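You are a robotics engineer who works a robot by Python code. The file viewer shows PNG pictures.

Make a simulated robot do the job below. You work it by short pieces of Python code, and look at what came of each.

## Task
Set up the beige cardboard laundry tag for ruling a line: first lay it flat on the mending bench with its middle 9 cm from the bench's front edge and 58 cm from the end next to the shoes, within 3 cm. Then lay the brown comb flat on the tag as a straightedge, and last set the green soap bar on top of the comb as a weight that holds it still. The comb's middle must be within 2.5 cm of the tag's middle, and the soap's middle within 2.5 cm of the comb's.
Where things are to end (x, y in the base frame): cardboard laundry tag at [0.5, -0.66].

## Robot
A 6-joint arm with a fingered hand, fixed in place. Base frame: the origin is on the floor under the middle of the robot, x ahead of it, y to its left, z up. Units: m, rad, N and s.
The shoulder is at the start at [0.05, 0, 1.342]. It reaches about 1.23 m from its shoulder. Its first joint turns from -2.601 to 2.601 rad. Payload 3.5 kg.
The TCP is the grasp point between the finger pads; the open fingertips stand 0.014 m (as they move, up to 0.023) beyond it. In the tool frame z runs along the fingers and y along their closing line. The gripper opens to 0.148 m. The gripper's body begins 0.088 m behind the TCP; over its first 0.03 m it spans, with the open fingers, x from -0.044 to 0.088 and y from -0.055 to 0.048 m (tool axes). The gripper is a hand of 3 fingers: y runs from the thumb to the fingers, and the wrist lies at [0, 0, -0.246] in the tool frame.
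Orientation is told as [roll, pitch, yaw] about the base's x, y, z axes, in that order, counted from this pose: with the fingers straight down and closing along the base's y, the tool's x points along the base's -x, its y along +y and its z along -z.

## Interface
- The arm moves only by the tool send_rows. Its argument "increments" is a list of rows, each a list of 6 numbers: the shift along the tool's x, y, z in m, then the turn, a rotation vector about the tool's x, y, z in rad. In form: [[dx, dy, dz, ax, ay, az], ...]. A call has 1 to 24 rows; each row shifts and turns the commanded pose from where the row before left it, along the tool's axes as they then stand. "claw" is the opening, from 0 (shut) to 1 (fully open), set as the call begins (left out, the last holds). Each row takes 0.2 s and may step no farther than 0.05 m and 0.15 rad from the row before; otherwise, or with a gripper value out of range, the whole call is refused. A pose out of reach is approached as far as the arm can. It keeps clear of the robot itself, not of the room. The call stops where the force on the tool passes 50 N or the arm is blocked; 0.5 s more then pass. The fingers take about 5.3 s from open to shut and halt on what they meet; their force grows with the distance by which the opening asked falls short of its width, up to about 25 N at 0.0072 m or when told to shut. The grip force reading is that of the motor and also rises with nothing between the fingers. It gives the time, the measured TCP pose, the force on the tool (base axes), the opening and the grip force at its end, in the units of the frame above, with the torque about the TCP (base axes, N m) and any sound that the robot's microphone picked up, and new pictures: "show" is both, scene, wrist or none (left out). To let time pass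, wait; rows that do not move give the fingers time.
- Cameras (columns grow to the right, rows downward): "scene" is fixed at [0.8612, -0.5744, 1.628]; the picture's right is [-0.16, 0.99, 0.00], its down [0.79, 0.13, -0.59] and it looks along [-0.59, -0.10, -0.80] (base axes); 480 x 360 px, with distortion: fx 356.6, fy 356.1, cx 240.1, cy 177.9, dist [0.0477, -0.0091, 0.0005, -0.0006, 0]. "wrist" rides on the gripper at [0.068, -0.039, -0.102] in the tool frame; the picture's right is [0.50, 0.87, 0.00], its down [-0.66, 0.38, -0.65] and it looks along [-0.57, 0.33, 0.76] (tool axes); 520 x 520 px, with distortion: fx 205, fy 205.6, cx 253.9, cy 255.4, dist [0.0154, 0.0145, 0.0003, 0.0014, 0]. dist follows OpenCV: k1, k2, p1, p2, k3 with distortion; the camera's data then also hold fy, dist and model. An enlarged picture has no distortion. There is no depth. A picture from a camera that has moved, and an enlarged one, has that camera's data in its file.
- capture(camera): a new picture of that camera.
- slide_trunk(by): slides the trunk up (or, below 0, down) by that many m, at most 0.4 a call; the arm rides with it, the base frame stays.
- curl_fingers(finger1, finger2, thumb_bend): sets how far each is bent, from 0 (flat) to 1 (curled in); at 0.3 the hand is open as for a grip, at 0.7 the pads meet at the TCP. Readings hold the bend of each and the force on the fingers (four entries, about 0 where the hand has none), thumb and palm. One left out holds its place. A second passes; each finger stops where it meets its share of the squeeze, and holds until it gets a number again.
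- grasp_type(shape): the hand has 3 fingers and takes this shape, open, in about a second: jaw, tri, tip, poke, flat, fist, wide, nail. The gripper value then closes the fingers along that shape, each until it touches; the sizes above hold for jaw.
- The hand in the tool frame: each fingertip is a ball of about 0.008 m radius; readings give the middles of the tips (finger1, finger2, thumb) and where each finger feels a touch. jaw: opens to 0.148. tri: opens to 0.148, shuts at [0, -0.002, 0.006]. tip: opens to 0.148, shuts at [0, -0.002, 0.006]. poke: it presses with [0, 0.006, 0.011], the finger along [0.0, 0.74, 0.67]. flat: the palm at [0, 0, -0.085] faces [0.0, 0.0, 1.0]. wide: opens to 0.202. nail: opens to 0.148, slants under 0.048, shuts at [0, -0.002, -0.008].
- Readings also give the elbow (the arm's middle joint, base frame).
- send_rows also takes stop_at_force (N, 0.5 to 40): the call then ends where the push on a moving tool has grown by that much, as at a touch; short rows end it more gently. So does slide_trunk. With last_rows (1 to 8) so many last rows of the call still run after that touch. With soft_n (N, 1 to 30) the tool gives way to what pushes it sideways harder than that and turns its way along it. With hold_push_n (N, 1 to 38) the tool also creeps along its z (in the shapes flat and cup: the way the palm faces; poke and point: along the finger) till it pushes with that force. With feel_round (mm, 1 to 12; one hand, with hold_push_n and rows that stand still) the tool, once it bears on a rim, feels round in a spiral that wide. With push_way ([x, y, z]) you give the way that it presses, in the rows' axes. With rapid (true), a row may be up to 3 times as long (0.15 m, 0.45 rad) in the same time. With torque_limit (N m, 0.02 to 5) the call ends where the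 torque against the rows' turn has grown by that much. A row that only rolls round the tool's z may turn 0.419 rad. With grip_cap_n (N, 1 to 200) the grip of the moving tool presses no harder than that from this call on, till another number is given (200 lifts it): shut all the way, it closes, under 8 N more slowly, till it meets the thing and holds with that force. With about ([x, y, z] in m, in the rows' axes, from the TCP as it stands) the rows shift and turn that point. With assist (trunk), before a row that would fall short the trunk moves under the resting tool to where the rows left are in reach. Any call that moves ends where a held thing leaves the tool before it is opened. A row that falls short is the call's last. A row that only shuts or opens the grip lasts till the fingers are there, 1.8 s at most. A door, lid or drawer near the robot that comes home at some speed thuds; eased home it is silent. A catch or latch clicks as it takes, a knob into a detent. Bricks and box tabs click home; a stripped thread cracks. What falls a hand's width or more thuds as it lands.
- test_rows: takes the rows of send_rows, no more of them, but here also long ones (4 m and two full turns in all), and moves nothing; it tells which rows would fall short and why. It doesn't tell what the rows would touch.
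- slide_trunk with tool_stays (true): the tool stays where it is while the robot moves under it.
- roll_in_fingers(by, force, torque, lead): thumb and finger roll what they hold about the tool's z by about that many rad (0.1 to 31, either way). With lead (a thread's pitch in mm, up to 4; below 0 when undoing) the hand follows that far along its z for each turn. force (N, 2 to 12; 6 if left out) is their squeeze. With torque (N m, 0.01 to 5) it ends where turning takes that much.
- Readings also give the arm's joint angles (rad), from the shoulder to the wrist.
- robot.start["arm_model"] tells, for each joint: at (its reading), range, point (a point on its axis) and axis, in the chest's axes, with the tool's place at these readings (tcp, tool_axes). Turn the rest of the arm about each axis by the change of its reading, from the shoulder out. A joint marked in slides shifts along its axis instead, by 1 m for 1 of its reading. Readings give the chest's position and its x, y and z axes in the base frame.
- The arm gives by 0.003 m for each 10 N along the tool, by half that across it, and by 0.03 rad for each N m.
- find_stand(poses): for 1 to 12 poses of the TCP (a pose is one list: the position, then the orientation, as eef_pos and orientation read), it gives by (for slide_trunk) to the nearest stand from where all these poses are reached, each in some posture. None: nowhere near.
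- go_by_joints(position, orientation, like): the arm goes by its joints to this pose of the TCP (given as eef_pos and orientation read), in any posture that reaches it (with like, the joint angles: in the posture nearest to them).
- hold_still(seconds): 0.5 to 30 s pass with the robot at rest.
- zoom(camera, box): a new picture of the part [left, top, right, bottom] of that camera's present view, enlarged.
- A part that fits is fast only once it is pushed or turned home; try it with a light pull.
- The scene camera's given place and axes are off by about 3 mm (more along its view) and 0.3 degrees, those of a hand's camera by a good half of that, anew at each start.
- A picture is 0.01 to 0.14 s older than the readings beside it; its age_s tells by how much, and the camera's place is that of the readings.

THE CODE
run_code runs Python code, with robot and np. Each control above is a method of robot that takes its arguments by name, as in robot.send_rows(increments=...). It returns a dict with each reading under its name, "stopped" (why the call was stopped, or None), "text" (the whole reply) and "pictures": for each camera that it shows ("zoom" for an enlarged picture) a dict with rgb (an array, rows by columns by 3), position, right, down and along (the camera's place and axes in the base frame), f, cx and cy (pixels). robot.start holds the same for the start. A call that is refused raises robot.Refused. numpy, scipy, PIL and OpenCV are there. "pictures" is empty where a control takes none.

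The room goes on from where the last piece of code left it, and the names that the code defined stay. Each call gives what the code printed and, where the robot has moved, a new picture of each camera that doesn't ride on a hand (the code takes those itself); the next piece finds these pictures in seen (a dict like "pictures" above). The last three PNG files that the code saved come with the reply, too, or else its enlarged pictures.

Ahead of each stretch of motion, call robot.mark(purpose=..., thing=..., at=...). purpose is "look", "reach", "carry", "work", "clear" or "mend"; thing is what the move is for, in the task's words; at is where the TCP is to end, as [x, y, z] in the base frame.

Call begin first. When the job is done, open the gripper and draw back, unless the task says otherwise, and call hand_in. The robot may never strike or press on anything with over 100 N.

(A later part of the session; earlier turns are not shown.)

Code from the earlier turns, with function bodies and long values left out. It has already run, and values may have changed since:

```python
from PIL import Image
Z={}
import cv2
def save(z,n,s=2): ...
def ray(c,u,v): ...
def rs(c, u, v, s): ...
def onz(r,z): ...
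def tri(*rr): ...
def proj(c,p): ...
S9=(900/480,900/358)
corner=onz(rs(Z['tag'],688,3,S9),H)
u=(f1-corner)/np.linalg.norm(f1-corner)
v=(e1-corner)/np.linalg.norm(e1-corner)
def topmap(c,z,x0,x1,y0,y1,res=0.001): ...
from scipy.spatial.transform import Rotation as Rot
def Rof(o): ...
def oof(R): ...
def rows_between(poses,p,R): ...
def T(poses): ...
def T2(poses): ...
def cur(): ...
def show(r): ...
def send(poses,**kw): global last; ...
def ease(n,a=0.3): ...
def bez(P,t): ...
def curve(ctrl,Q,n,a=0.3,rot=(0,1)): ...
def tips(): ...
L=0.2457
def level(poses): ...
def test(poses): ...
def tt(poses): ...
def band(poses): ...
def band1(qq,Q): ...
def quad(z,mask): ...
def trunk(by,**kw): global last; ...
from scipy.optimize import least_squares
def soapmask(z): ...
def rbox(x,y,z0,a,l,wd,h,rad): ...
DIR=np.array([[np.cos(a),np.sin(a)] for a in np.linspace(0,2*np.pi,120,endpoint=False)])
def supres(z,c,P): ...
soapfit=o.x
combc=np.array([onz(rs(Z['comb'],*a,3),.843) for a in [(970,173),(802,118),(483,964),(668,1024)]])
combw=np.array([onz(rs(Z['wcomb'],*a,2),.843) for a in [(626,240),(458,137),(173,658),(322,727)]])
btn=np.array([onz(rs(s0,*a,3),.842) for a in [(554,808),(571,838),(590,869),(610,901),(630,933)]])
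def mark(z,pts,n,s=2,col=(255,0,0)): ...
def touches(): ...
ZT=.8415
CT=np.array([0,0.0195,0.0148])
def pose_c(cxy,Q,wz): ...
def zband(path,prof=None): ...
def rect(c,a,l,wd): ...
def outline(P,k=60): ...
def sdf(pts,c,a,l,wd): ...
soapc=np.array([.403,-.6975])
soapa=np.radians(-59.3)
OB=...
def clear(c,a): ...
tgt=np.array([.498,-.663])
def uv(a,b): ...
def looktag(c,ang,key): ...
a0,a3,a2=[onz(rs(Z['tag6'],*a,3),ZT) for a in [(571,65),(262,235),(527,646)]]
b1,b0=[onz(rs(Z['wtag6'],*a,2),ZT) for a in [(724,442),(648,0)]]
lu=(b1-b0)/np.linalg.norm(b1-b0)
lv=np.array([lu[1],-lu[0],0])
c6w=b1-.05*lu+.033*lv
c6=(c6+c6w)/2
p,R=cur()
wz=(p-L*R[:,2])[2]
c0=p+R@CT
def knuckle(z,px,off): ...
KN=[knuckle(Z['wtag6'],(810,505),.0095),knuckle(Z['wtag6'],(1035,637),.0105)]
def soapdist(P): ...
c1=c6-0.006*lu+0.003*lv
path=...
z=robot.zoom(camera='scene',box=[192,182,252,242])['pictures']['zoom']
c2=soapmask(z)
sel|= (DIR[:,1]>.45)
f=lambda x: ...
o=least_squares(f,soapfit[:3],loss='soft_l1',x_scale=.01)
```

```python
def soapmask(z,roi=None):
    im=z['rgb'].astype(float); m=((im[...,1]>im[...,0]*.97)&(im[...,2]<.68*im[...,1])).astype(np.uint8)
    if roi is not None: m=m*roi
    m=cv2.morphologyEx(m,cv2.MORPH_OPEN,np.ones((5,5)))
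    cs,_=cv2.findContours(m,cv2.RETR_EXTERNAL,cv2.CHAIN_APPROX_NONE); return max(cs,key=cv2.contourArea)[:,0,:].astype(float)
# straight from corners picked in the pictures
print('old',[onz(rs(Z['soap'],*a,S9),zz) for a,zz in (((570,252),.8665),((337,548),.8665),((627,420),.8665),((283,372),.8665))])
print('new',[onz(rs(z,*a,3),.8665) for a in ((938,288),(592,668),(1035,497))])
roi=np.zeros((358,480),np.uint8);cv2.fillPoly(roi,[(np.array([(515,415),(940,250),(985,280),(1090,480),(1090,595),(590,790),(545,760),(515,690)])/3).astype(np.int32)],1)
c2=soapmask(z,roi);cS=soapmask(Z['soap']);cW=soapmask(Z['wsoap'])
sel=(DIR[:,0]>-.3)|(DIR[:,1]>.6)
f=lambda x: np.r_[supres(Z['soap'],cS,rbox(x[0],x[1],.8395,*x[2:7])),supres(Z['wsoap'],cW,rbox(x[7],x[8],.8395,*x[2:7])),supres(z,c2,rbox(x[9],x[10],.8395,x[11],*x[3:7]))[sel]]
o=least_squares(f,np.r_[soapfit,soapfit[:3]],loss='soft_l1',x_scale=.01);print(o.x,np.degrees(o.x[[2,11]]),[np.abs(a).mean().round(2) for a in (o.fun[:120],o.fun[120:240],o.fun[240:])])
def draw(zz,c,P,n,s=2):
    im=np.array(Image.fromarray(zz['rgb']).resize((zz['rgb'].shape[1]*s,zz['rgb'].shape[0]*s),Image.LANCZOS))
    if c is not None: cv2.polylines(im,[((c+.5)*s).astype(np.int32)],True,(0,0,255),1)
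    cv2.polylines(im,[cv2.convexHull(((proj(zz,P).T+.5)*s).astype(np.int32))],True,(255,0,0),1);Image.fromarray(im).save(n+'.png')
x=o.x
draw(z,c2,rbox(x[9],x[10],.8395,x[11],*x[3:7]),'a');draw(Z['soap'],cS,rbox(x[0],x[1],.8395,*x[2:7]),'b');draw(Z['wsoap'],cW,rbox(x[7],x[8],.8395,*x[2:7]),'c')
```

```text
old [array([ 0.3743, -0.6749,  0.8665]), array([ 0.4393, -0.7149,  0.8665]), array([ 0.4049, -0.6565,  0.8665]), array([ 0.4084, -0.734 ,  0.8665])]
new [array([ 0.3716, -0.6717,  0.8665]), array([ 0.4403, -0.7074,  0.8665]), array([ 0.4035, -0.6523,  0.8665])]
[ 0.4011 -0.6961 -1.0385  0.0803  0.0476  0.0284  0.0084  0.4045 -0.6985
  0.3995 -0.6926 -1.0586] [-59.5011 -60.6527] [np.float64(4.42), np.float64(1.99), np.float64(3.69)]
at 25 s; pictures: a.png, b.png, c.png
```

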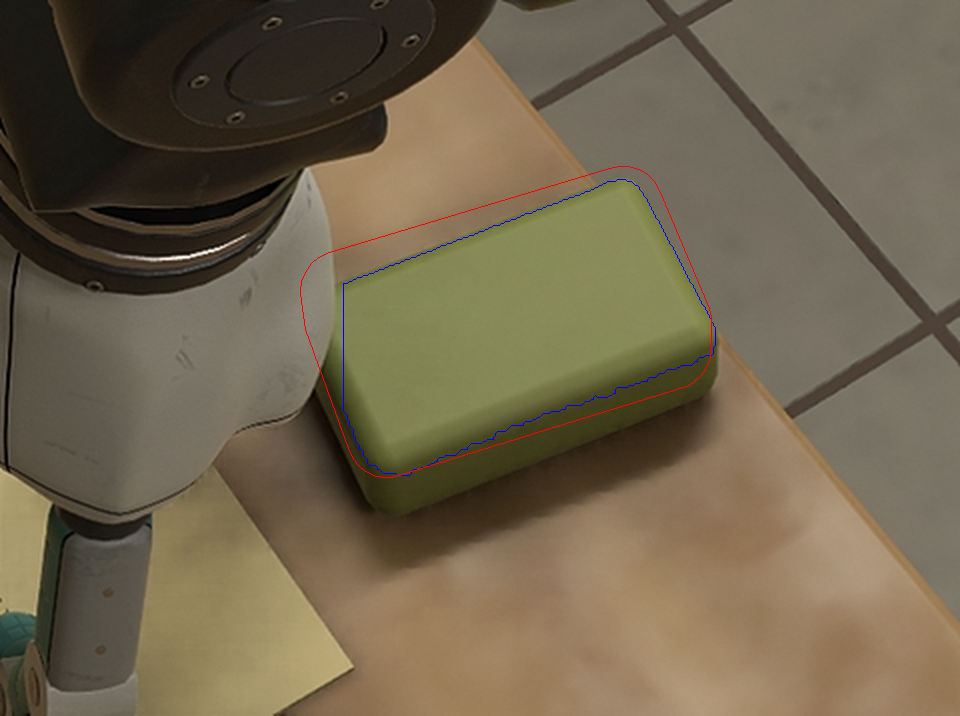

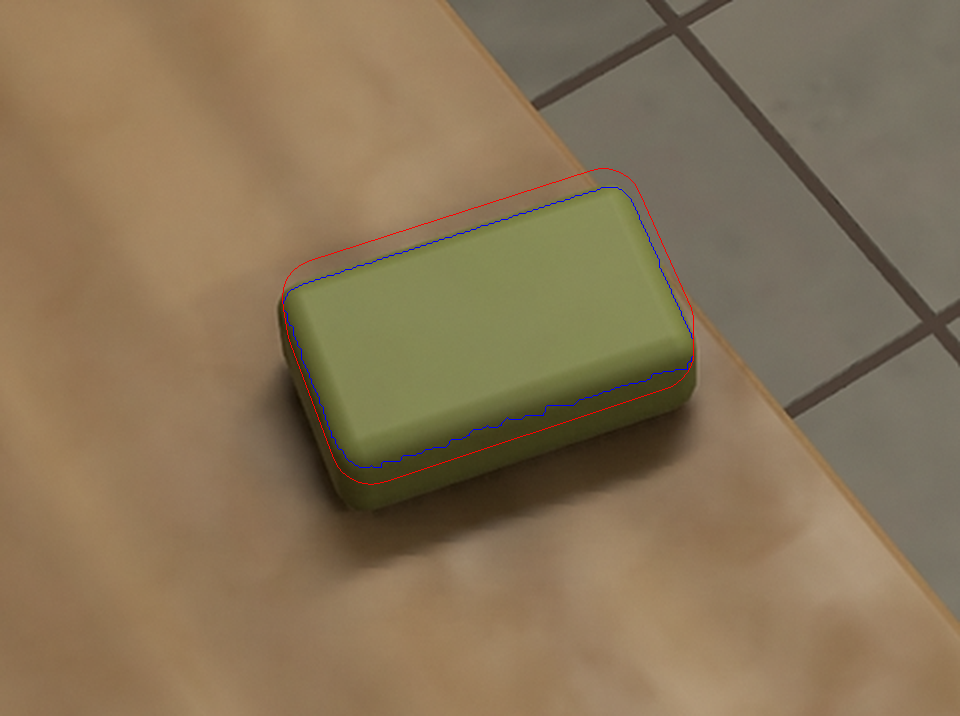

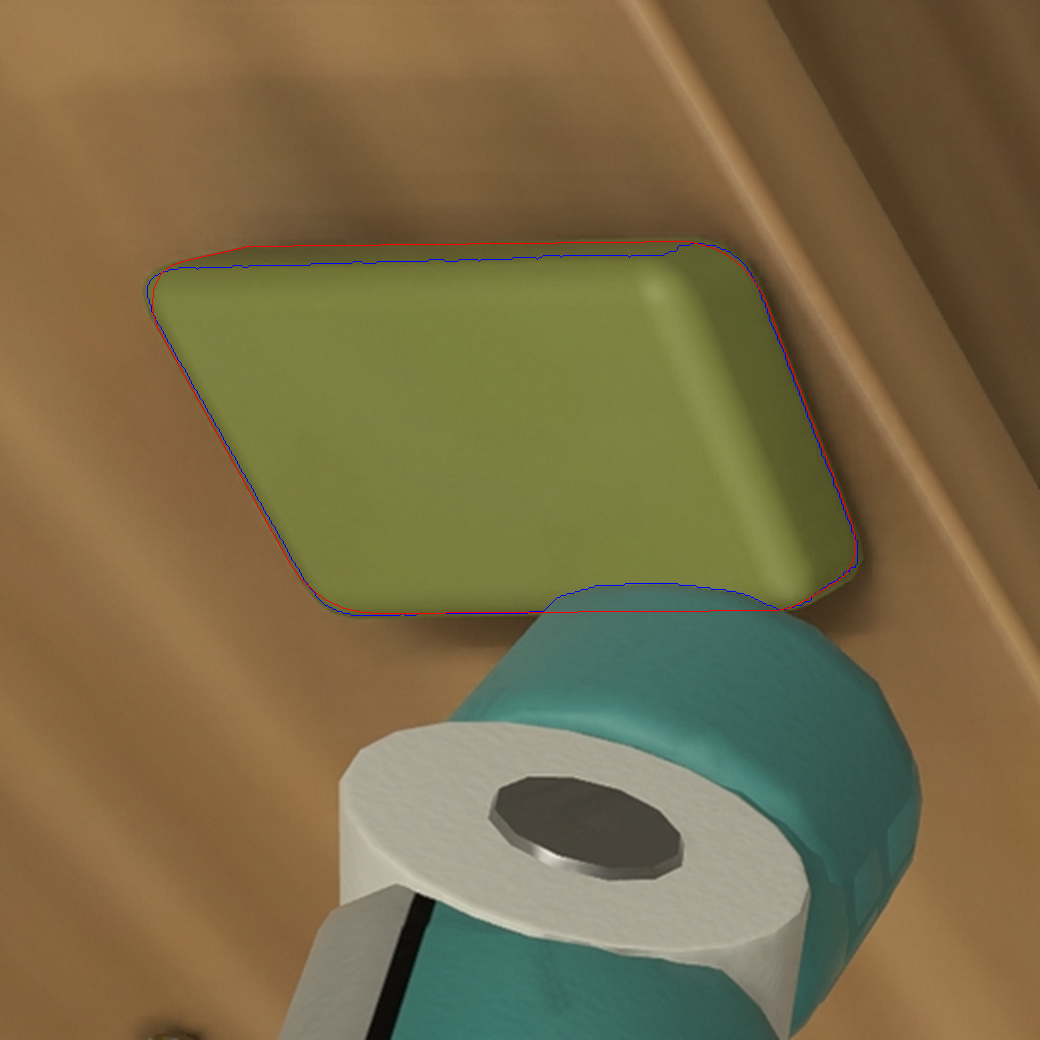

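```python
def soapmask(z,roi=None,k=.87):
    im=cv2.GaussianBlur(z['rgb'],(3,3),0).astype(float); m=((im[...,1]>im[...,0]*k)&(im[...,2]<.7*im[...,1])).astype(np.uint8)
    if roi is not None: m=m*roi
    m=cv2.morphologyEx(m,cv2.MORPH_OPEN,np.ones((5,5)))
    cs,_=cv2.findContours(m,cv2.RETR_EXTERNAL,cv2.CHAIN_APPROX_NONE); return max(cs,key=cv2.contourArea)[:,0,:].astype(float)
c2=soapmask(z,roi);cS=soapmask(Z['soap']);cW=soapmask(Z['wsoap'])
o=least_squares(f,np.r_[soapfit,soapfit[:3]],loss='soft_l1',x_scale=.01);print(o.x,np.degrees(o.x[[2,11]]),[np.abs(a).mean().round(2) for a in (o.fun[:120],o.fun[120:240],o.fun[240:])])
x=o.x;SD=x[3:7].copy()
draw(z,c2,rbox(x[9],x[10],.8395,x[11],*x[3:7]),'a')
soapc=x[9:11]+(x[7:9]-x[0:2])/2;soapa=x[11];print(soapc)
OB['soap']=(outline(rect(soapc,soapa,SD[0]-2*SD[3],SD[1]-2*SD[3])),SD[3])
for ang in (0,10,20,25,30,35,44,55):
    best=min(((np.hypot(dx,dy),dx,dy) for dx in np.arange(-.02,.02,.001) for dy in np.arange(-.03,.005,.001) if min(clear(tgt+[dx,dy],np.radians(ang)).values())>=.004),default=None)
    print(ang,np.round(best,4))
```

```text
[ 0.4054 -0.6952 -1.0347  0.0791  0.0478  0.027   0.0058  0.4049 -0.6987
  0.4046 -0.6909 -0.9811] [-59.2844 -56.2156] [np.float64(0.75), np.float64(0.37), np.float64(0.44)]
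[ 0.4043 -0.6926]
0 [0. 0. 0.]
10 [ 0.0032 -0.001  -0.003 ]
20 [ 0.0085 -0.003  -0.008 ]
25 [ 0.0104 -0.003  -0.01  ]
30 [ 0.012 -0.001 -0.012]
35 [ 0.0136 -0.004  -0.013 ]
44 [ 0.0143 -0.003  -0.014 ]
55 [ 0.014  0.    -0.014]
at 25 s; pictures: a.png
```

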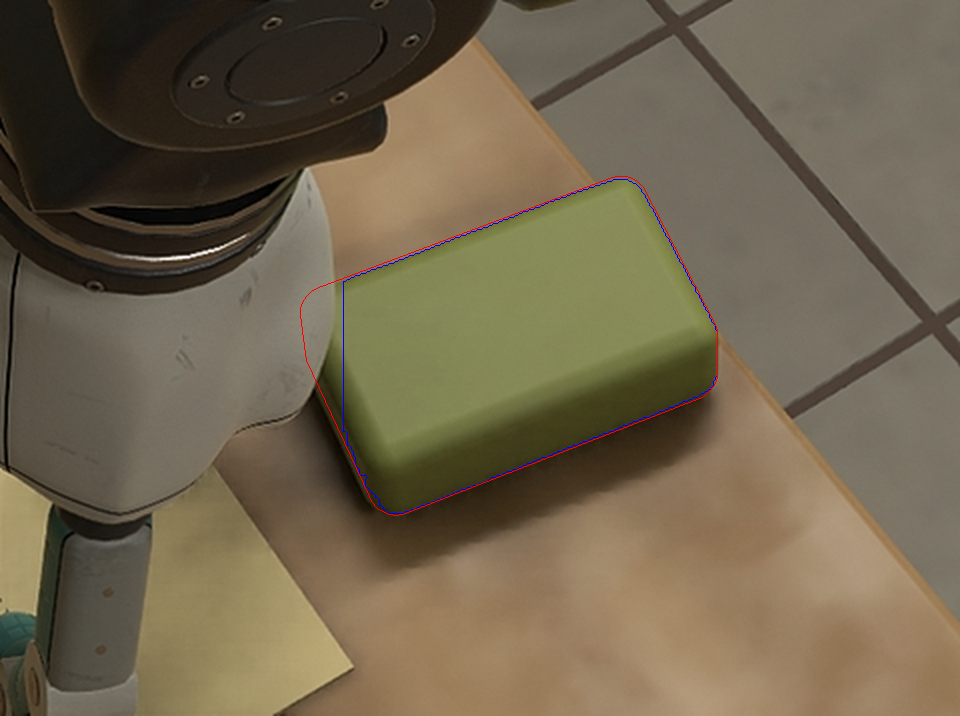

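```python
def soapdist(P):
    d=Rot.from_euler('z',-soapa).apply(P-np.r_[soapc,.84+SD[2]/2]);q=np.abs(d)-(SD[:3]/2-SD[3]);return np.linalg.norm(np.maximum(q,0))-SD[3]
p,R=cur();wz=(p-L*R[:,2])[2];c0=p+R@CT
goal=np.array([.4960,-.6775,ZT]);print((goal-corner)@u,(goal-corner)@v)
ctrl=[c6,uv(.565,.139),uv(.572,.146),goal]
pts=np.array([bez(ctrl,t) for t in np.linspace(0,1,200)]);s=np.r_[0,np.cumsum(np.linalg.norm(np.diff(pts[:,:2],axis=0),axis=1))];print(s[-1]);s/=s[-1]
e=np.r_[0,ease(11,.3)]
tp=[np.array([np.interp(a,s,pts[:,k]) for k in range(3)]) for a in e]
Q=R@Rot.from_rotvec([np.radians(-1.25),0,0]).as_matrix()
path=[pose_c(c0+(a-c6)*1.025,Q,wz) for a in tp]
for a,(q_,Q_) in zip(tp,path): print(clear(a,np.radians(44)),round(float(soapdist(q_+Q_@KN[0])-.012),4))
b=zband(path);print(b)
path=[(a+[0,0,(b[0]+b[1])/2000],Q_) for (a,Q_) in path]
if test(path):
    robot.mark(purpose='carry',thing='cardboard laundry tag',at=[float(x) for x in path[-1][0]])
    send(path); print(touches(), path[-1][0])
    looktag(goal,np.radians(43.9),'8')
```

```text
0.570383938038593 0.09364306573001288
0.11652243489741014
{'soap': 0.0211, 'comb': 0.099, 'btn': 0.0347, 'ink': 0.1486} 0.0144
{'soap': 0.021, 'comb': 0.097, 'btn': 0.033, 'ink': 0.1508} 0.0137
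{'soap': 0.0208, 'comb': 0.0913, 'btn': 0.0283, 'ink': 0.1576} 0.0121
{'soap': 0.0205, 'comb': 0.0818, 'btn': 0.0223, 'ink': 0.1688} 0.0098
{'soap': 0.0201, 'comb': 0.0693, 'btn': 0.02, 'ink': 0.1837} 0.0067
{'soap': 0.0195, 'comb': 0.0567, 'btn': 0.0205, 'ink': 0.1986} 0.0059
{'soap': 0.0179, 'comb': 0.0436, 'btn': 0.0221, 'ink': 0.2137} 0.0128
{'soap': 0.0138, 'comb': 0.0291, 'btn': 0.0282, 'ink': 0.2281} 0.0212
{'soap': 0.0088, 'comb': 0.0166, 'btn': 0.0419, 'ink': 0.2363} 0.0235
{'soap': 0.0074, 'comb': 0.0095, 'btn': 0.0533, 'ink': 0.2399} 0.0221
{'soap': 0.0061, 'comb': 0.0055, 'btn': 0.0602, 'ink': 0.2418} 0.0209
{'soap': 0.0057, 'comb': 0.0042, 'btn': 0.0625, 'ink': 0.2425} 0.0204
(-2.0, 3.5, 11)
every row is in reach
fingertips at the last pose, as now bent (base frame): [[0.468, -0.68, 0.851], [0.523, -0.685, 0.851], [0.491, -0.727, 0.863]]
clock: 27.5
eef_pos: [0.4939, -0.6958, 0.8611]
orientation: [-0.276, -0.004, -0.074]
contact_force: [4.6, -2.8, 16.8]
ft_torque: [0.15, -0.23, -0.08]
grip_width: 0.0477
grip_force: 0.0
shape: jaw
bend: [0.59, 0.57, 0.57]
finger forces: [6.8, 10.5, 0.1, 0.0, 0.0, 0.1]
fingertips: [[0.0254, 0.0154, 0.0054], [-0.0299, 0.0145, 0.0063], [-0.0008, -0.0313, 0.0055]]
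touch: [[0.0213, 0.0194, 0.0148], [-0.0273, 0.0165, 0.0152], -]
joint angles: [0.951, 0.0, 0.166, 0.166, -0.176, -1.356, -2.426]
elbow: [0.4405, -0.5493, 1.0933]
joints allow a turn about the tool's z of: [5.411, -0.524]
trunk travel left (down, up): [-0.611, 0.359]
chest position: [-0.0002, 0.0003, 1.0957]
chest axes: [[1.0, 0.0004, 0.0005], [-0.0004, 1.0, -0.0007], [-0.0005, 0.0007, 1.0]]
[array([ 0.4738, -0.6796,  0.8415]), array([ 0.5221, -0.6861,  0.8421])] [ 0.4933 -0.6953  0.8606]
at 28 s; pictures: scene, wtag.png, tag.png
```

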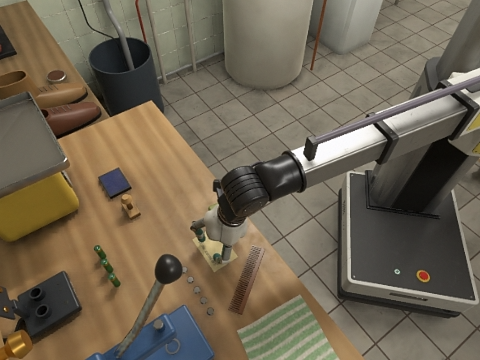

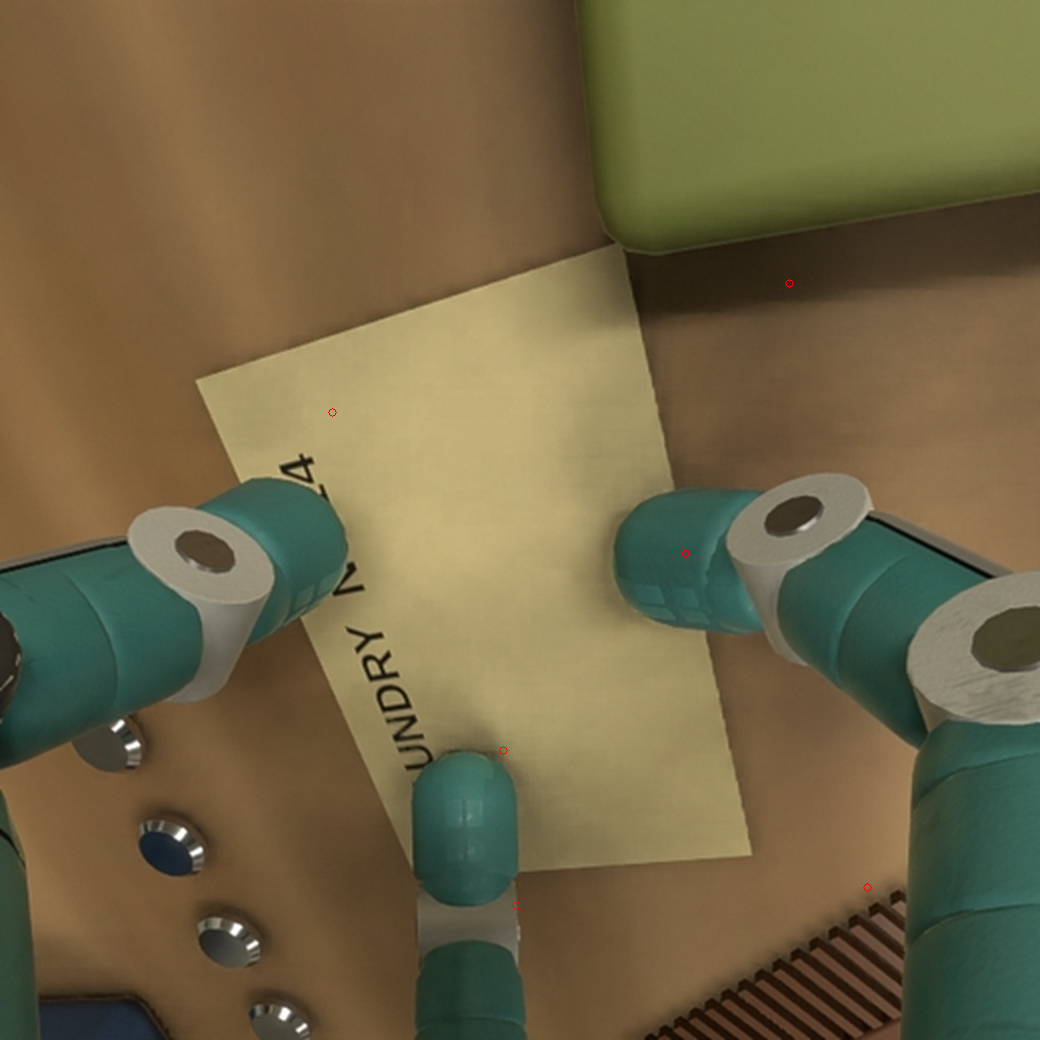

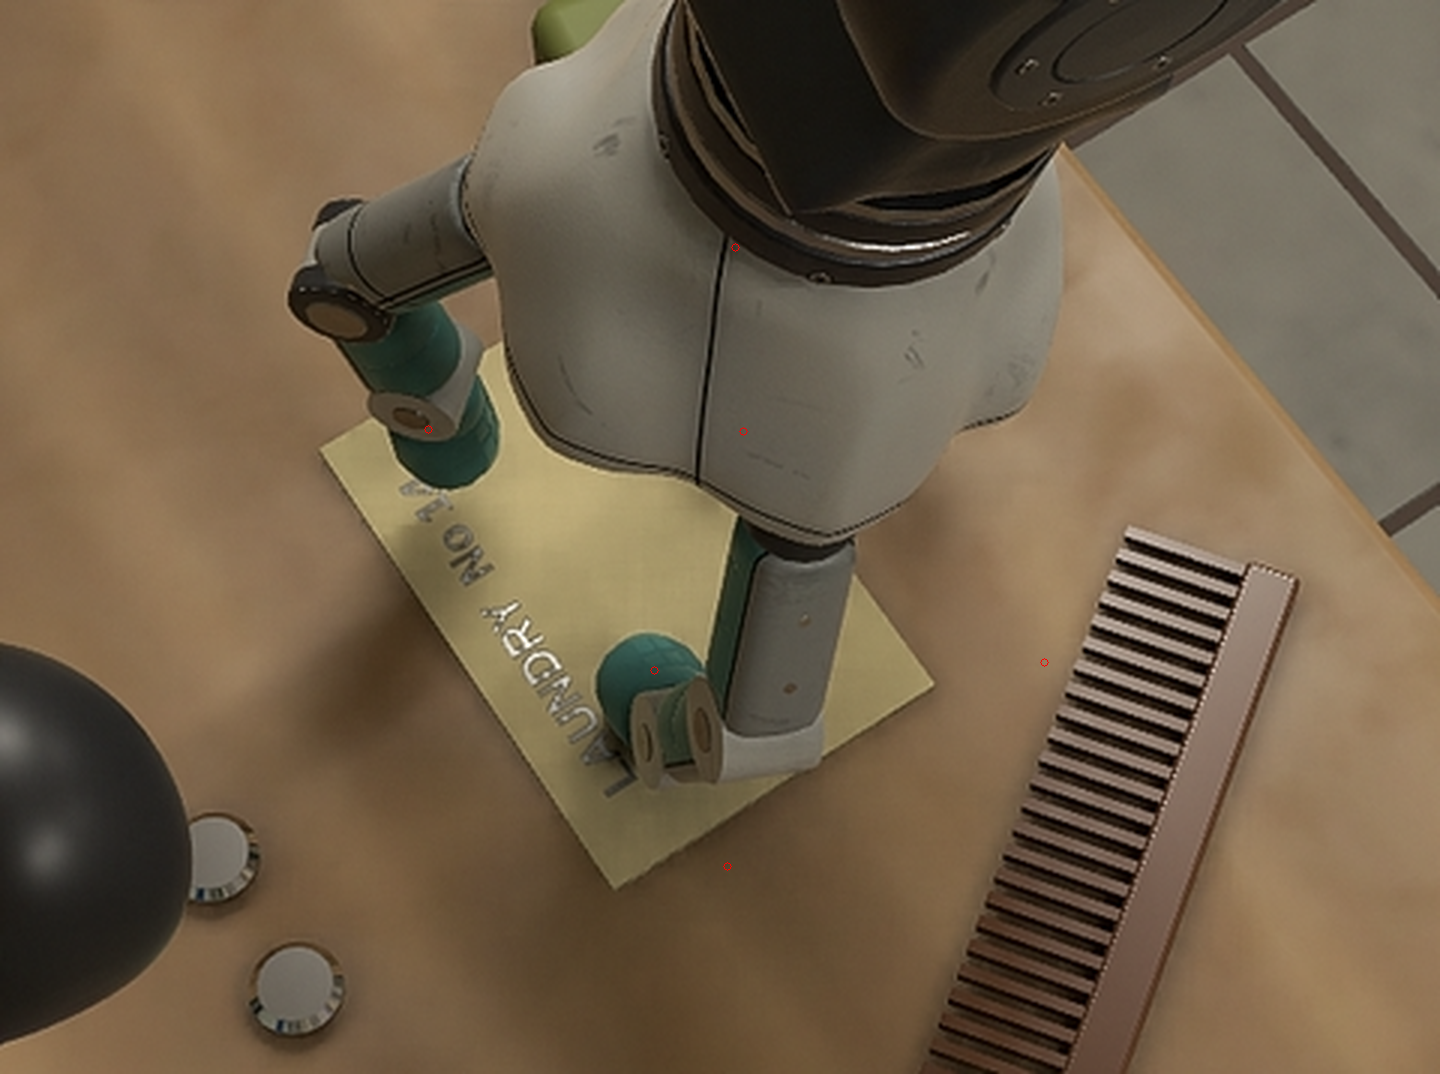

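```python
a1,a3,a2=[onz(rs(Z['tag8'],*a,3),ZT) for a in [(934,683),(319,448),(614,889)]]
c8=(a1+a3)/2;print(c8,np.degrees(np.arctan2(*(a2-a3)[1::-1])),np.linalg.norm(a2-a3),np.linalg.norm(a1-a2))
b0,b1,b3=[onz(rs(Z['wtag8'],*a,2),ZT) for a in [(622,242),(751,855),(195,380)]];lu=(b1-b0)/np.linalg.norm(b1-b0);lv=np.array([lu[1],-lu[0],0])
c8w=(b1+b3)/2;print(c8w,np.degrees(np.arctan2(lu[1],lu[0])),np.linalg.norm(b1-b0),np.linalg.norm(b3-b0))
c8=(c8+c8w)/2;th8=np.arctan2(lu[1],lu[0]);print((c8-corner)@u,(c8-corner)@v,clear(c8,th8))
for t in touches(): print((t-c8w)@lu,(t-c8w)@lv)
draw(Z['wtag8'],None,rbox(*soapc,.8395,soapa,*SD),'a')
for s in np.linspace(0,1,6): print(clear(c8+(goal-c8)*s,th8))
```

```text
[ 0.503  -0.6959  0.8415] 43.93579784797195 0.10033359899820989 0.06593972184596163
[ 0.5027 -0.6979  0.8415] 44.15111835962607 0.10126021967619617 0.06709326816355518
0.5615912918509687 0.11230897512032137 {'soap': 0.0006, 'comb': 0.022, 'btn': 0.0438, 'ink': 0.2291}
-0.007994528564236164 -0.033171503805186534
0.02210890500558137 0.005090141653422876
{'soap': 0.0006, 'comb': 0.022, 'btn': 0.0438, 'ink': 0.2291}
{'soap': 0.0015, 'comb': 0.0184, 'btn': 0.0475, 'ink': 0.2317}
{'soap': 0.0025, 'comb': 0.0148, 'btn': 0.0512, 'ink': 0.2343}
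{'soap': 0.0036, 'comb': 0.0113, 'btn': 0.055, 'ink': 0.237}
{'soap': 0.0046, 'comb': 0.0078, 'btn': 0.0587, 'ink': 0.2398}
{'soap': 0.0056, 'comb': 0.0042, 'btn': 0.0624, 'ink': 0.2425}
at 28 s; pictures: a.png
```

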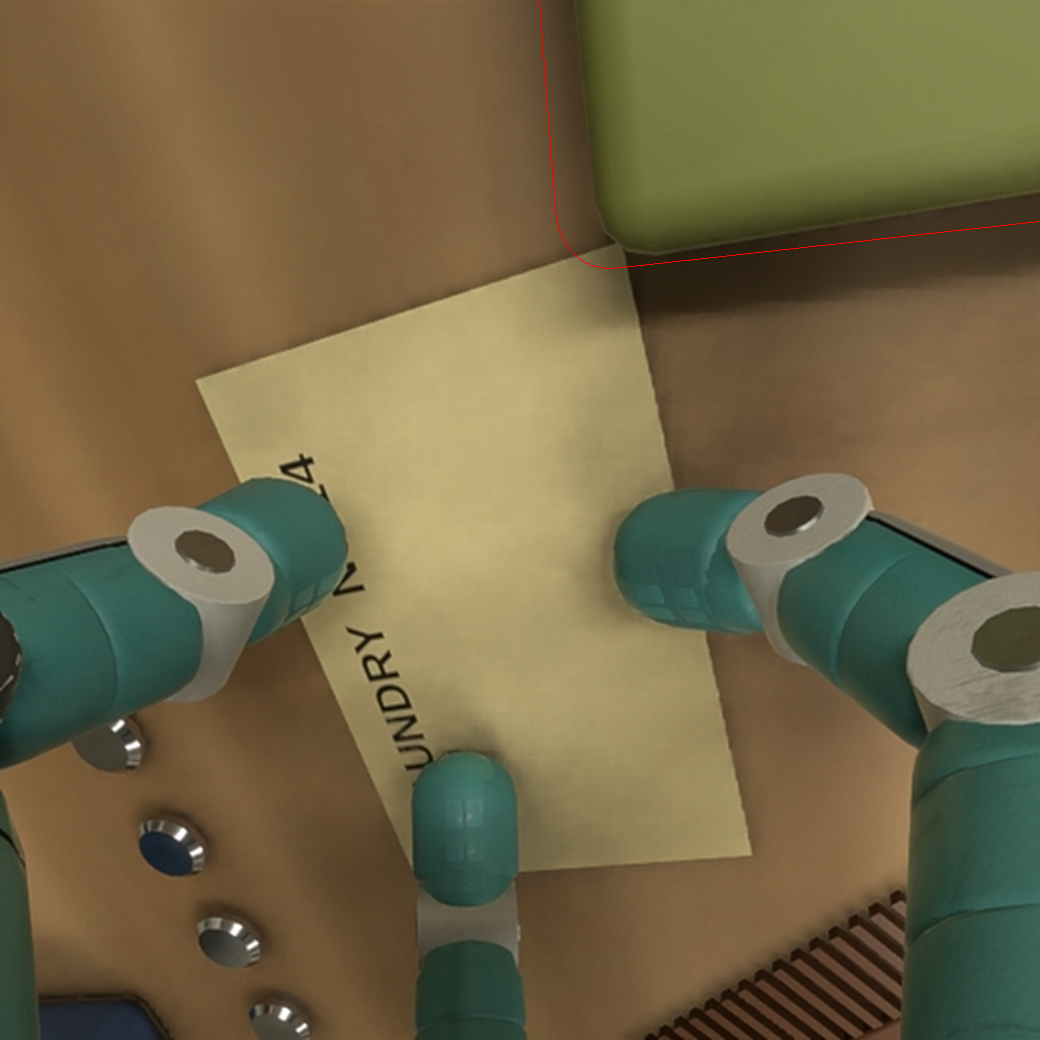

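```python
p,R=cur();wz=(p-L*R[:,2])[2]
F1,F2=np.array([.024,.0185,.015]),np.array([-.025,.0185,.015])
def hz(Q,F): return wz+(Q@(F+[0,0,L]))[2]
def Qof(x): return Rot.from_euler('y',x[1]).as_matrix()@R@Rot.from_rotvec([x[0],0,0]).as_matrix()
o=least_squares(lambda x:[1e3*(hz(Qof(x),F1)-hz(R,F1)-.0022),1e3*(hz(Qof(x),F2)-hz(R,F2)-.0005)],[0,0]);print(o.x)
Q=Qof(o.x);f2=p+R@F2
path=[]
for a,b in ((.001,0),(.008,-.002),(.012,-.012),(.0125,-.022)):
    c=f2+a*u+b*v;path.append((np.r_[(c-Q@F2)[:2],wz+L*Q[2,2]],Q))
b=zband(path);print(b)
path=[(a+[0,0,(b[0]+b[1])/2000],Q_) for (a,Q_) in path]
if test(path):
    robot.mark(purpose='carry',thing='cardboard laundry tag',at=[float(x) for x in path[-1][0]])
    send(path); print(touches(), path[-1][0])
    looktag(goal,np.radians(43.9),'9')
```

```text
[0.0197 0.0348]
(-4.5, 1.5, 12)
every row is in reach
fingertips at the last pose, as now bent (base frame): [[0.463, -0.656, 0.853], [0.518, -0.66, 0.85], [0.486, -0.702, 0.864]]
clock: 29.1
eef_pos: [0.4878, -0.6706, 0.8602]
orientation: [-0.296, 0.03, -0.077]
contact_force: [0.5, -1.6, 10.6]
ft_torque: [0.09, -0.24, -0.04]
grip_width: 0.0471
grip_force: 0.1
shape: jaw
bend: [0.57, 0.59, 0.57]
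finger forces: [0.0, 10.6, 0.0, 0.1, 0.0, 0.0]
fingertips: [[0.0281, 0.0153, 0.0064], [-0.0239, 0.0161, 0.0052], [-0.0008, -0.0313, 0.0055]]
touch: [-, [-0.0213, 0.0202, 0.0136], -]
joint angles: [0.925, 0.0, 0.155, 0.155, -0.22, -1.368, -2.4]
elbow: [0.4435, -0.5194, 1.0959]
joints allow a turn about the tool's z of: [5.411, -0.524]
trunk travel left (down, up): [-0.611, 0.359]
chest position: [-0.0003, 0.0001, 1.0956]
chest axes: [[1.0, -0.0001, 0.0005], [0.0001, 1.0, -0.0005], [-0.0005, 0.0005, 1.0]]
[array([ 0.5096, -0.6569,  0.8407])] [ 0.4882 -0.6708  0.8613]
at 29 s; pictures: scene, wtag.png, tag.png
```

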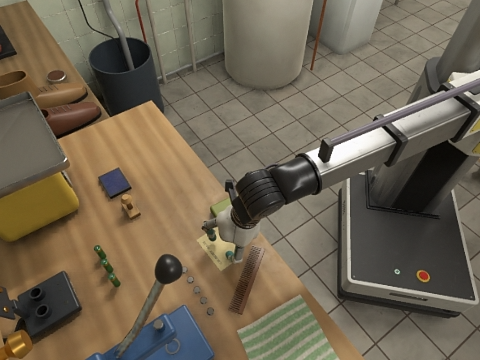

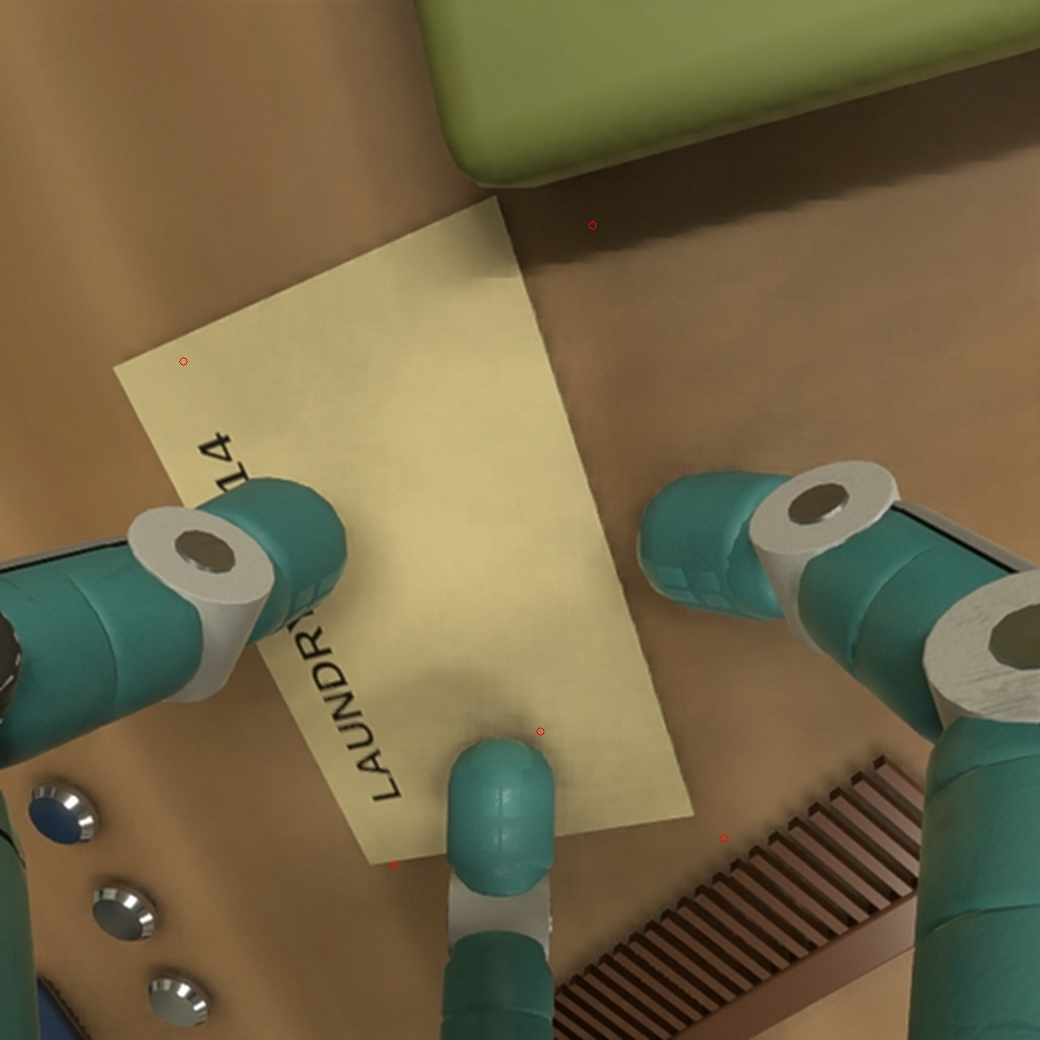

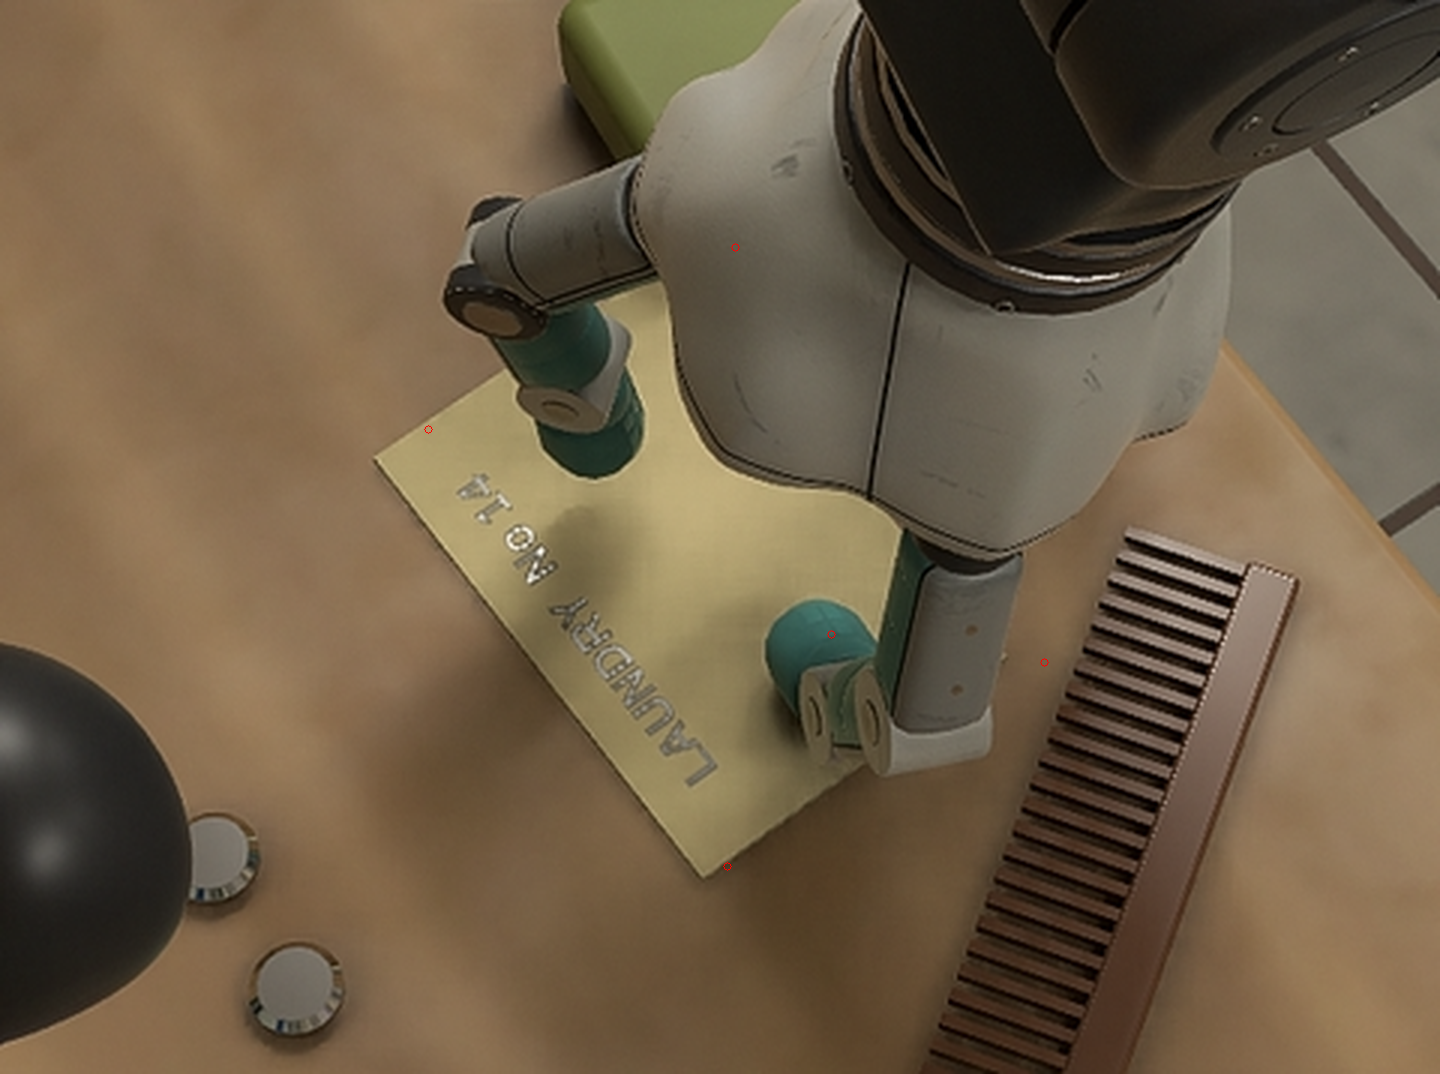

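```python
b0,b1,b2,b3=[onz(rs(Z['wtag9'],*a,2),ZT) for a in [(496,196),(694,815),(370,865),(113,368)]];c9=(b0+b1+b2+b3)/4;th9=np.arctan2(*(b1-b0)[1::-1]);print(c9,np.degrees(th9),clear(c9,th9))
p,R=cur();d=np.array([-.003,.017,0])
path=[(p+d*.5,R),(p+d,R)]
b=zband(path);print(b)
path=[(a+[0,0,(b[0]+b[1])/2000],Q_) for (a,Q_) in path]
if test(path):
    robot.mark(purpose='carry',thing='cardboard laundry tag',at=[float(x) for x in path[-1][0]])
    send(path); print(touches(), path[-1][0])
    looktag(goal,np.radians(43.9),'10')
```

```text
[ 0.4991 -0.6861  0.8415] 47.945524857977404 {'soap': 0.002, 'comb': 0.0121, 'btn': 0.054, 'ink': 0.2378}
(-2.0, 3.0, 11)
every row is in reach
fingertips at the last pose, as now bent (base frame): [[0.458, -0.638, 0.852], [0.51, -0.642, 0.851], [0.483, -0.685, 0.865]]
clock: 29.9
eef_pos: [0.4845, -0.6553, 0.8608]
orientation: [-0.299, 0.028, -0.079]
contact_force: [-0.5, -1.6, 10.5]
ft_torque: [0.07, -0.24, -0.06]
grip_width: 0.0471
grip_force: 0.1
shape: jaw
bend: [0.58, 0.58, 0.57]
finger forces: [0.1, 10.3, 0.0, 0.0, 0.0, 0.1]
fingertips: [[0.0265, 0.0155, 0.0066], [-0.0266, 0.0147, 0.0055], [-0.0008, -0.0313, 0.0055]]
touch: [-, [-0.0244, 0.0188, 0.0152], -]
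joint angles: [0.916, 0.0, 0.147, 0.147, -0.223, -1.368, -2.389]
elbow: [0.4359, -0.5031, 1.0949]
joints allow a turn about the tool's z of: [5.411, -0.524]
trunk travel left (down, up): [-0.611, 0.359]
chest position: [-0.0002, 0.0, 1.0957]
chest axes: [[1.0, 0.0, 0.0005], [0.0, 1.0, -0.0004], [-0.0005, 0.0004, 1.0]]
[array([ 0.5093, -0.6437,  0.8401])] [ 0.4848 -0.6536  0.8607]
at 30 s; pictures: scene, wtag.png, tag.png
```

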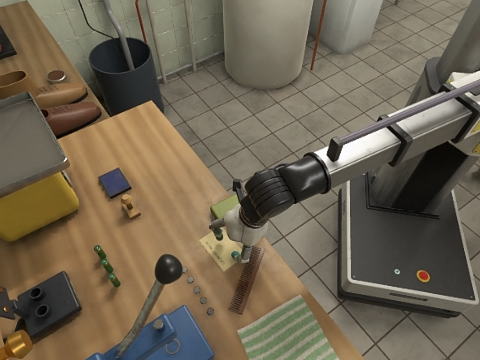

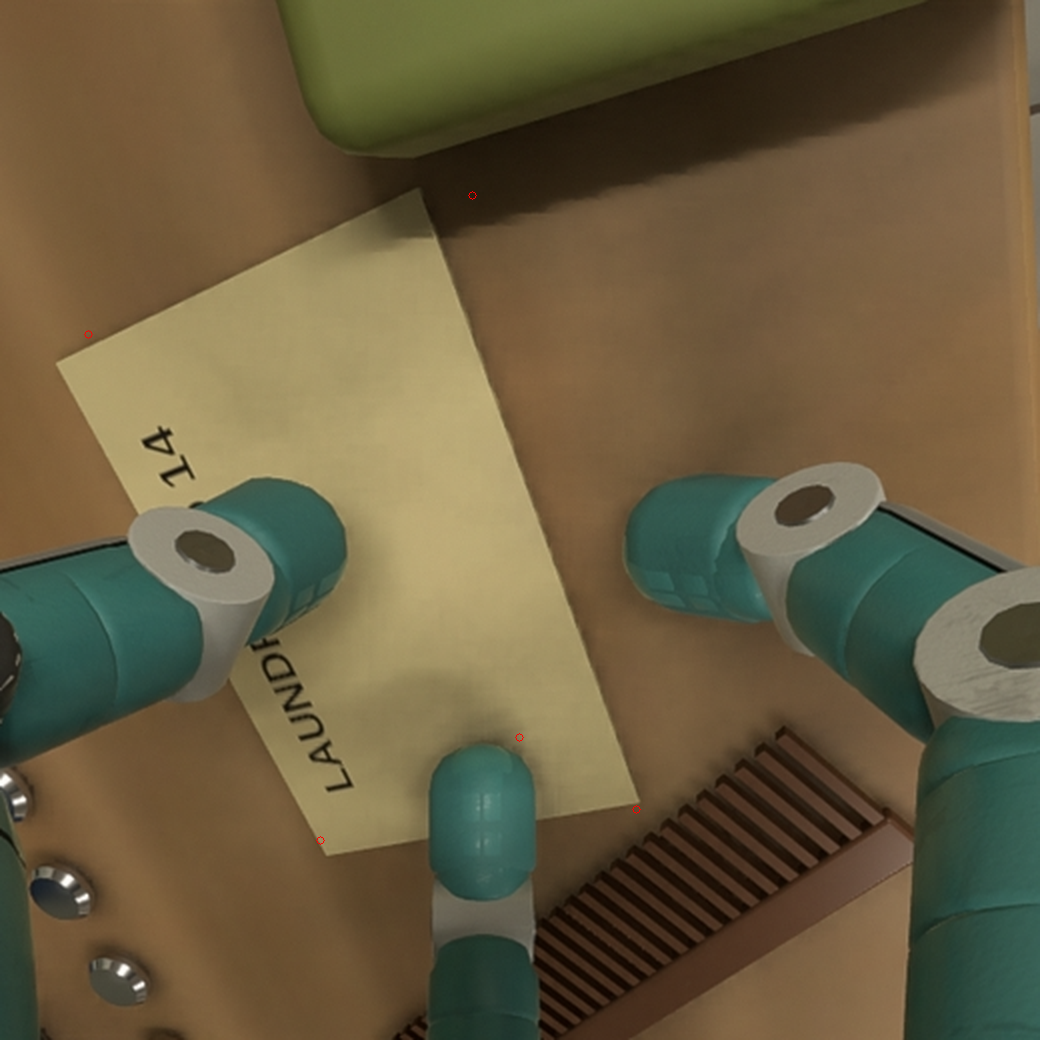

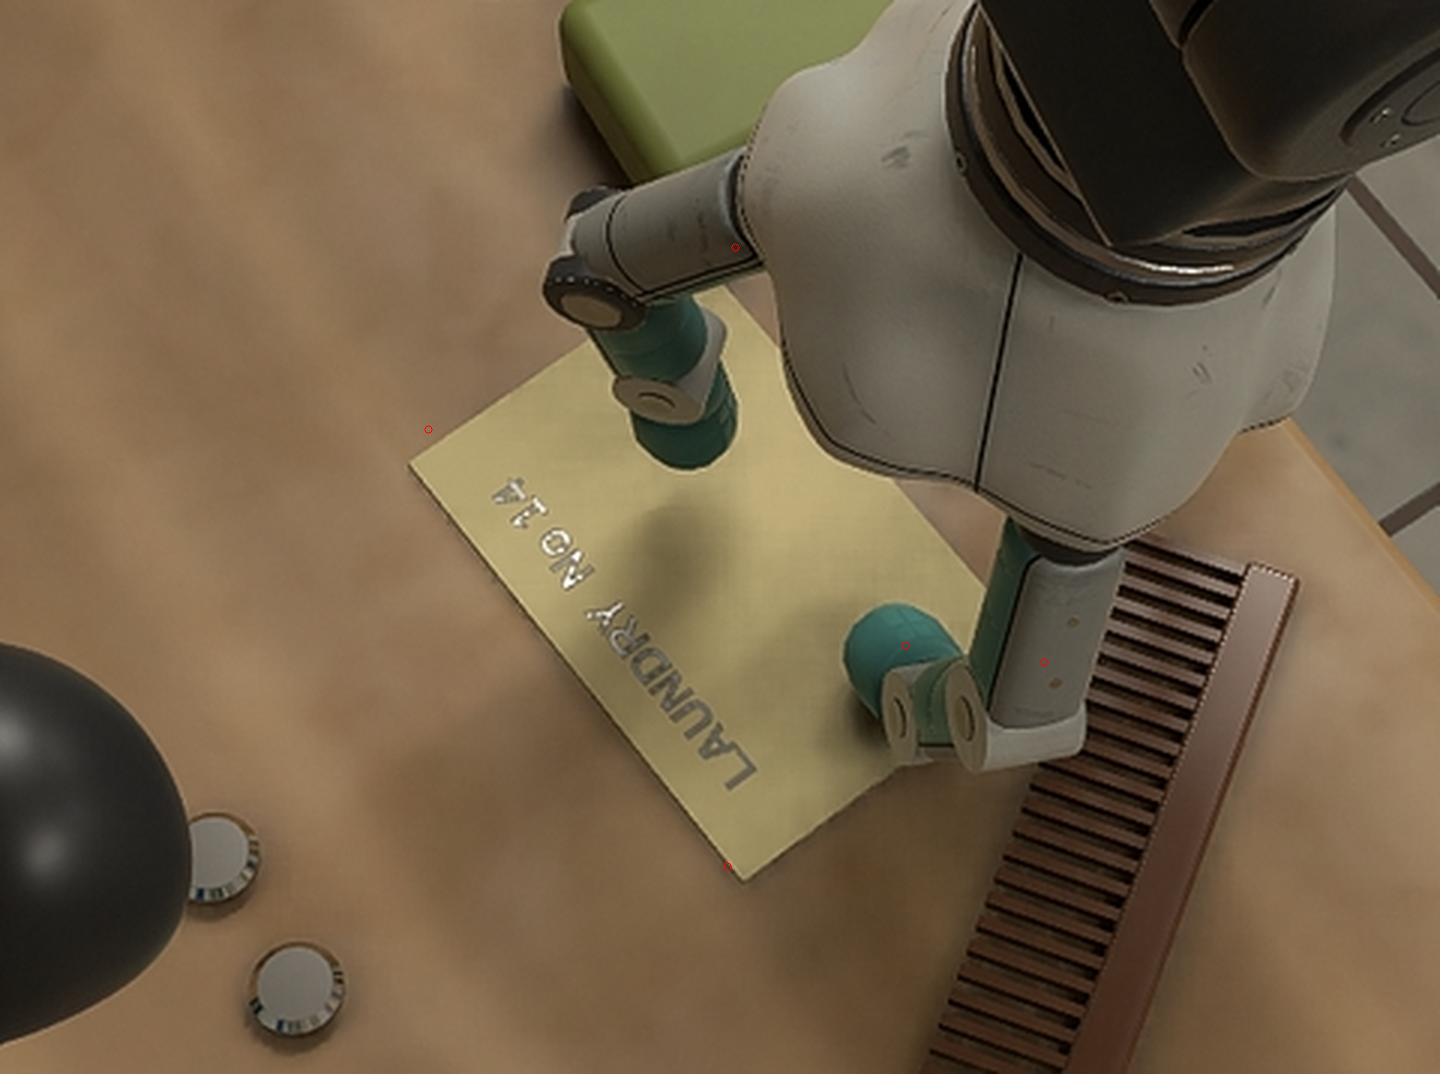

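```python
bb=np.array([onz(rs(Z['wtag10'],*a,2),ZT) for a in [(419,187),(639,802),(327,856),(56,362)]]);c10=bb.mean(0);th10=np.arctan2(*(bb[1]-bb[0])[1::-1]);print(c10,np.degrees(th10),clear(c10,th10))
p,R=cur()
robot.mark(purpose='clear',thing='cardboard laundry tag',at=[float(x) for x in p+[0,0,.035]])
trunk(0.035)
combm=(combc.mean(0)+combw.mean(0))/2
robot.mark(purpose='reach',thing='brown comb',at=[float(combm[0]),float(combm[1]),0.842])
last=robot.grasp_type(shape='nail');show(last)
w=robot.capture(camera='wrist')['pictures']['wrist'];mark(w,list(bb)+list((combc+combw)/2),'w')
```

```text
[ 0.4988 -0.6797  0.8415] 48.21757087728003 {'soap': 0.0052, 'comb': 0.006, 'btn': 0.0584, 'ink': 0.2433}
clock: 30.9
eef_pos: [0.4847, -0.6533, 0.8971]
orientation: [-0.297, 0.037, -0.078]
contact_force: [0.7, 0.1, -0.8]
ft_torque: [0.01, -0.03, 0.02]
grip_width: 0.0463
grip_force: 0.1
shape: jaw
bend: [0.58, 0.57, 0.57]
finger forces: [0.0, 0.0, 0.1, 0.0, 0.0, 0.0]
fingertips: [[0.0265, 0.0155, 0.0066], [-0.0266, 0.0159, 0.0058], [-0.0008, -0.0313, 0.0055]]
joint angles: [0.915, 0.0, 0.148, 0.148, -0.227, -1.375, -2.391]
elbow: [0.4411, -0.5022, 1.1304]
trunk travel left (down, up): [-0.646, 0.324]
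chest position: [0.0002, -0.0011, 1.1311]
chest axes: [[1.0, 0.0002, 0.0], [-0.0002, 1.0, 0.0001], [0.0, -0.0001, 1.0]]
clock: 31.8
eef_pos: [0.4842, -0.6534, 0.8975]
orientation: [-0.297, 0.037, -0.078]
contact_force: [0.0, -0.3, 0.6]
ft_torque: [0.0, 0.03, 0.02]
grip_width: 0.1376
grip_force: 0.0
shape: nail
bend: [0.31, 0.31, 0.33]
finger forces: [0.0, 0.0, 0.1, 0.0, 0.0, 0.0]
fingertips: [[0.0699, 0.0397, 0.0056], [-0.0699, 0.0408, 0.005], [-0.0006, -0.0802, 0.0066]]
joint angles: [0.915, 0.0, 0.148, 0.148, -0.227, -1.375, -2.391]
elbow: [0.4411, -0.5022, 1.1304]
trunk travel left (down, up): [-0.646, 0.324]
chest position: [0.0002, -0.0011, 1.1314]
chest axes: [[1.0, 0.0, 0.0], [0.0, 1.0, 0.0001], [0.0, -0.0001, 1.0]]
at 32 s; pictures: scene, w.png
```

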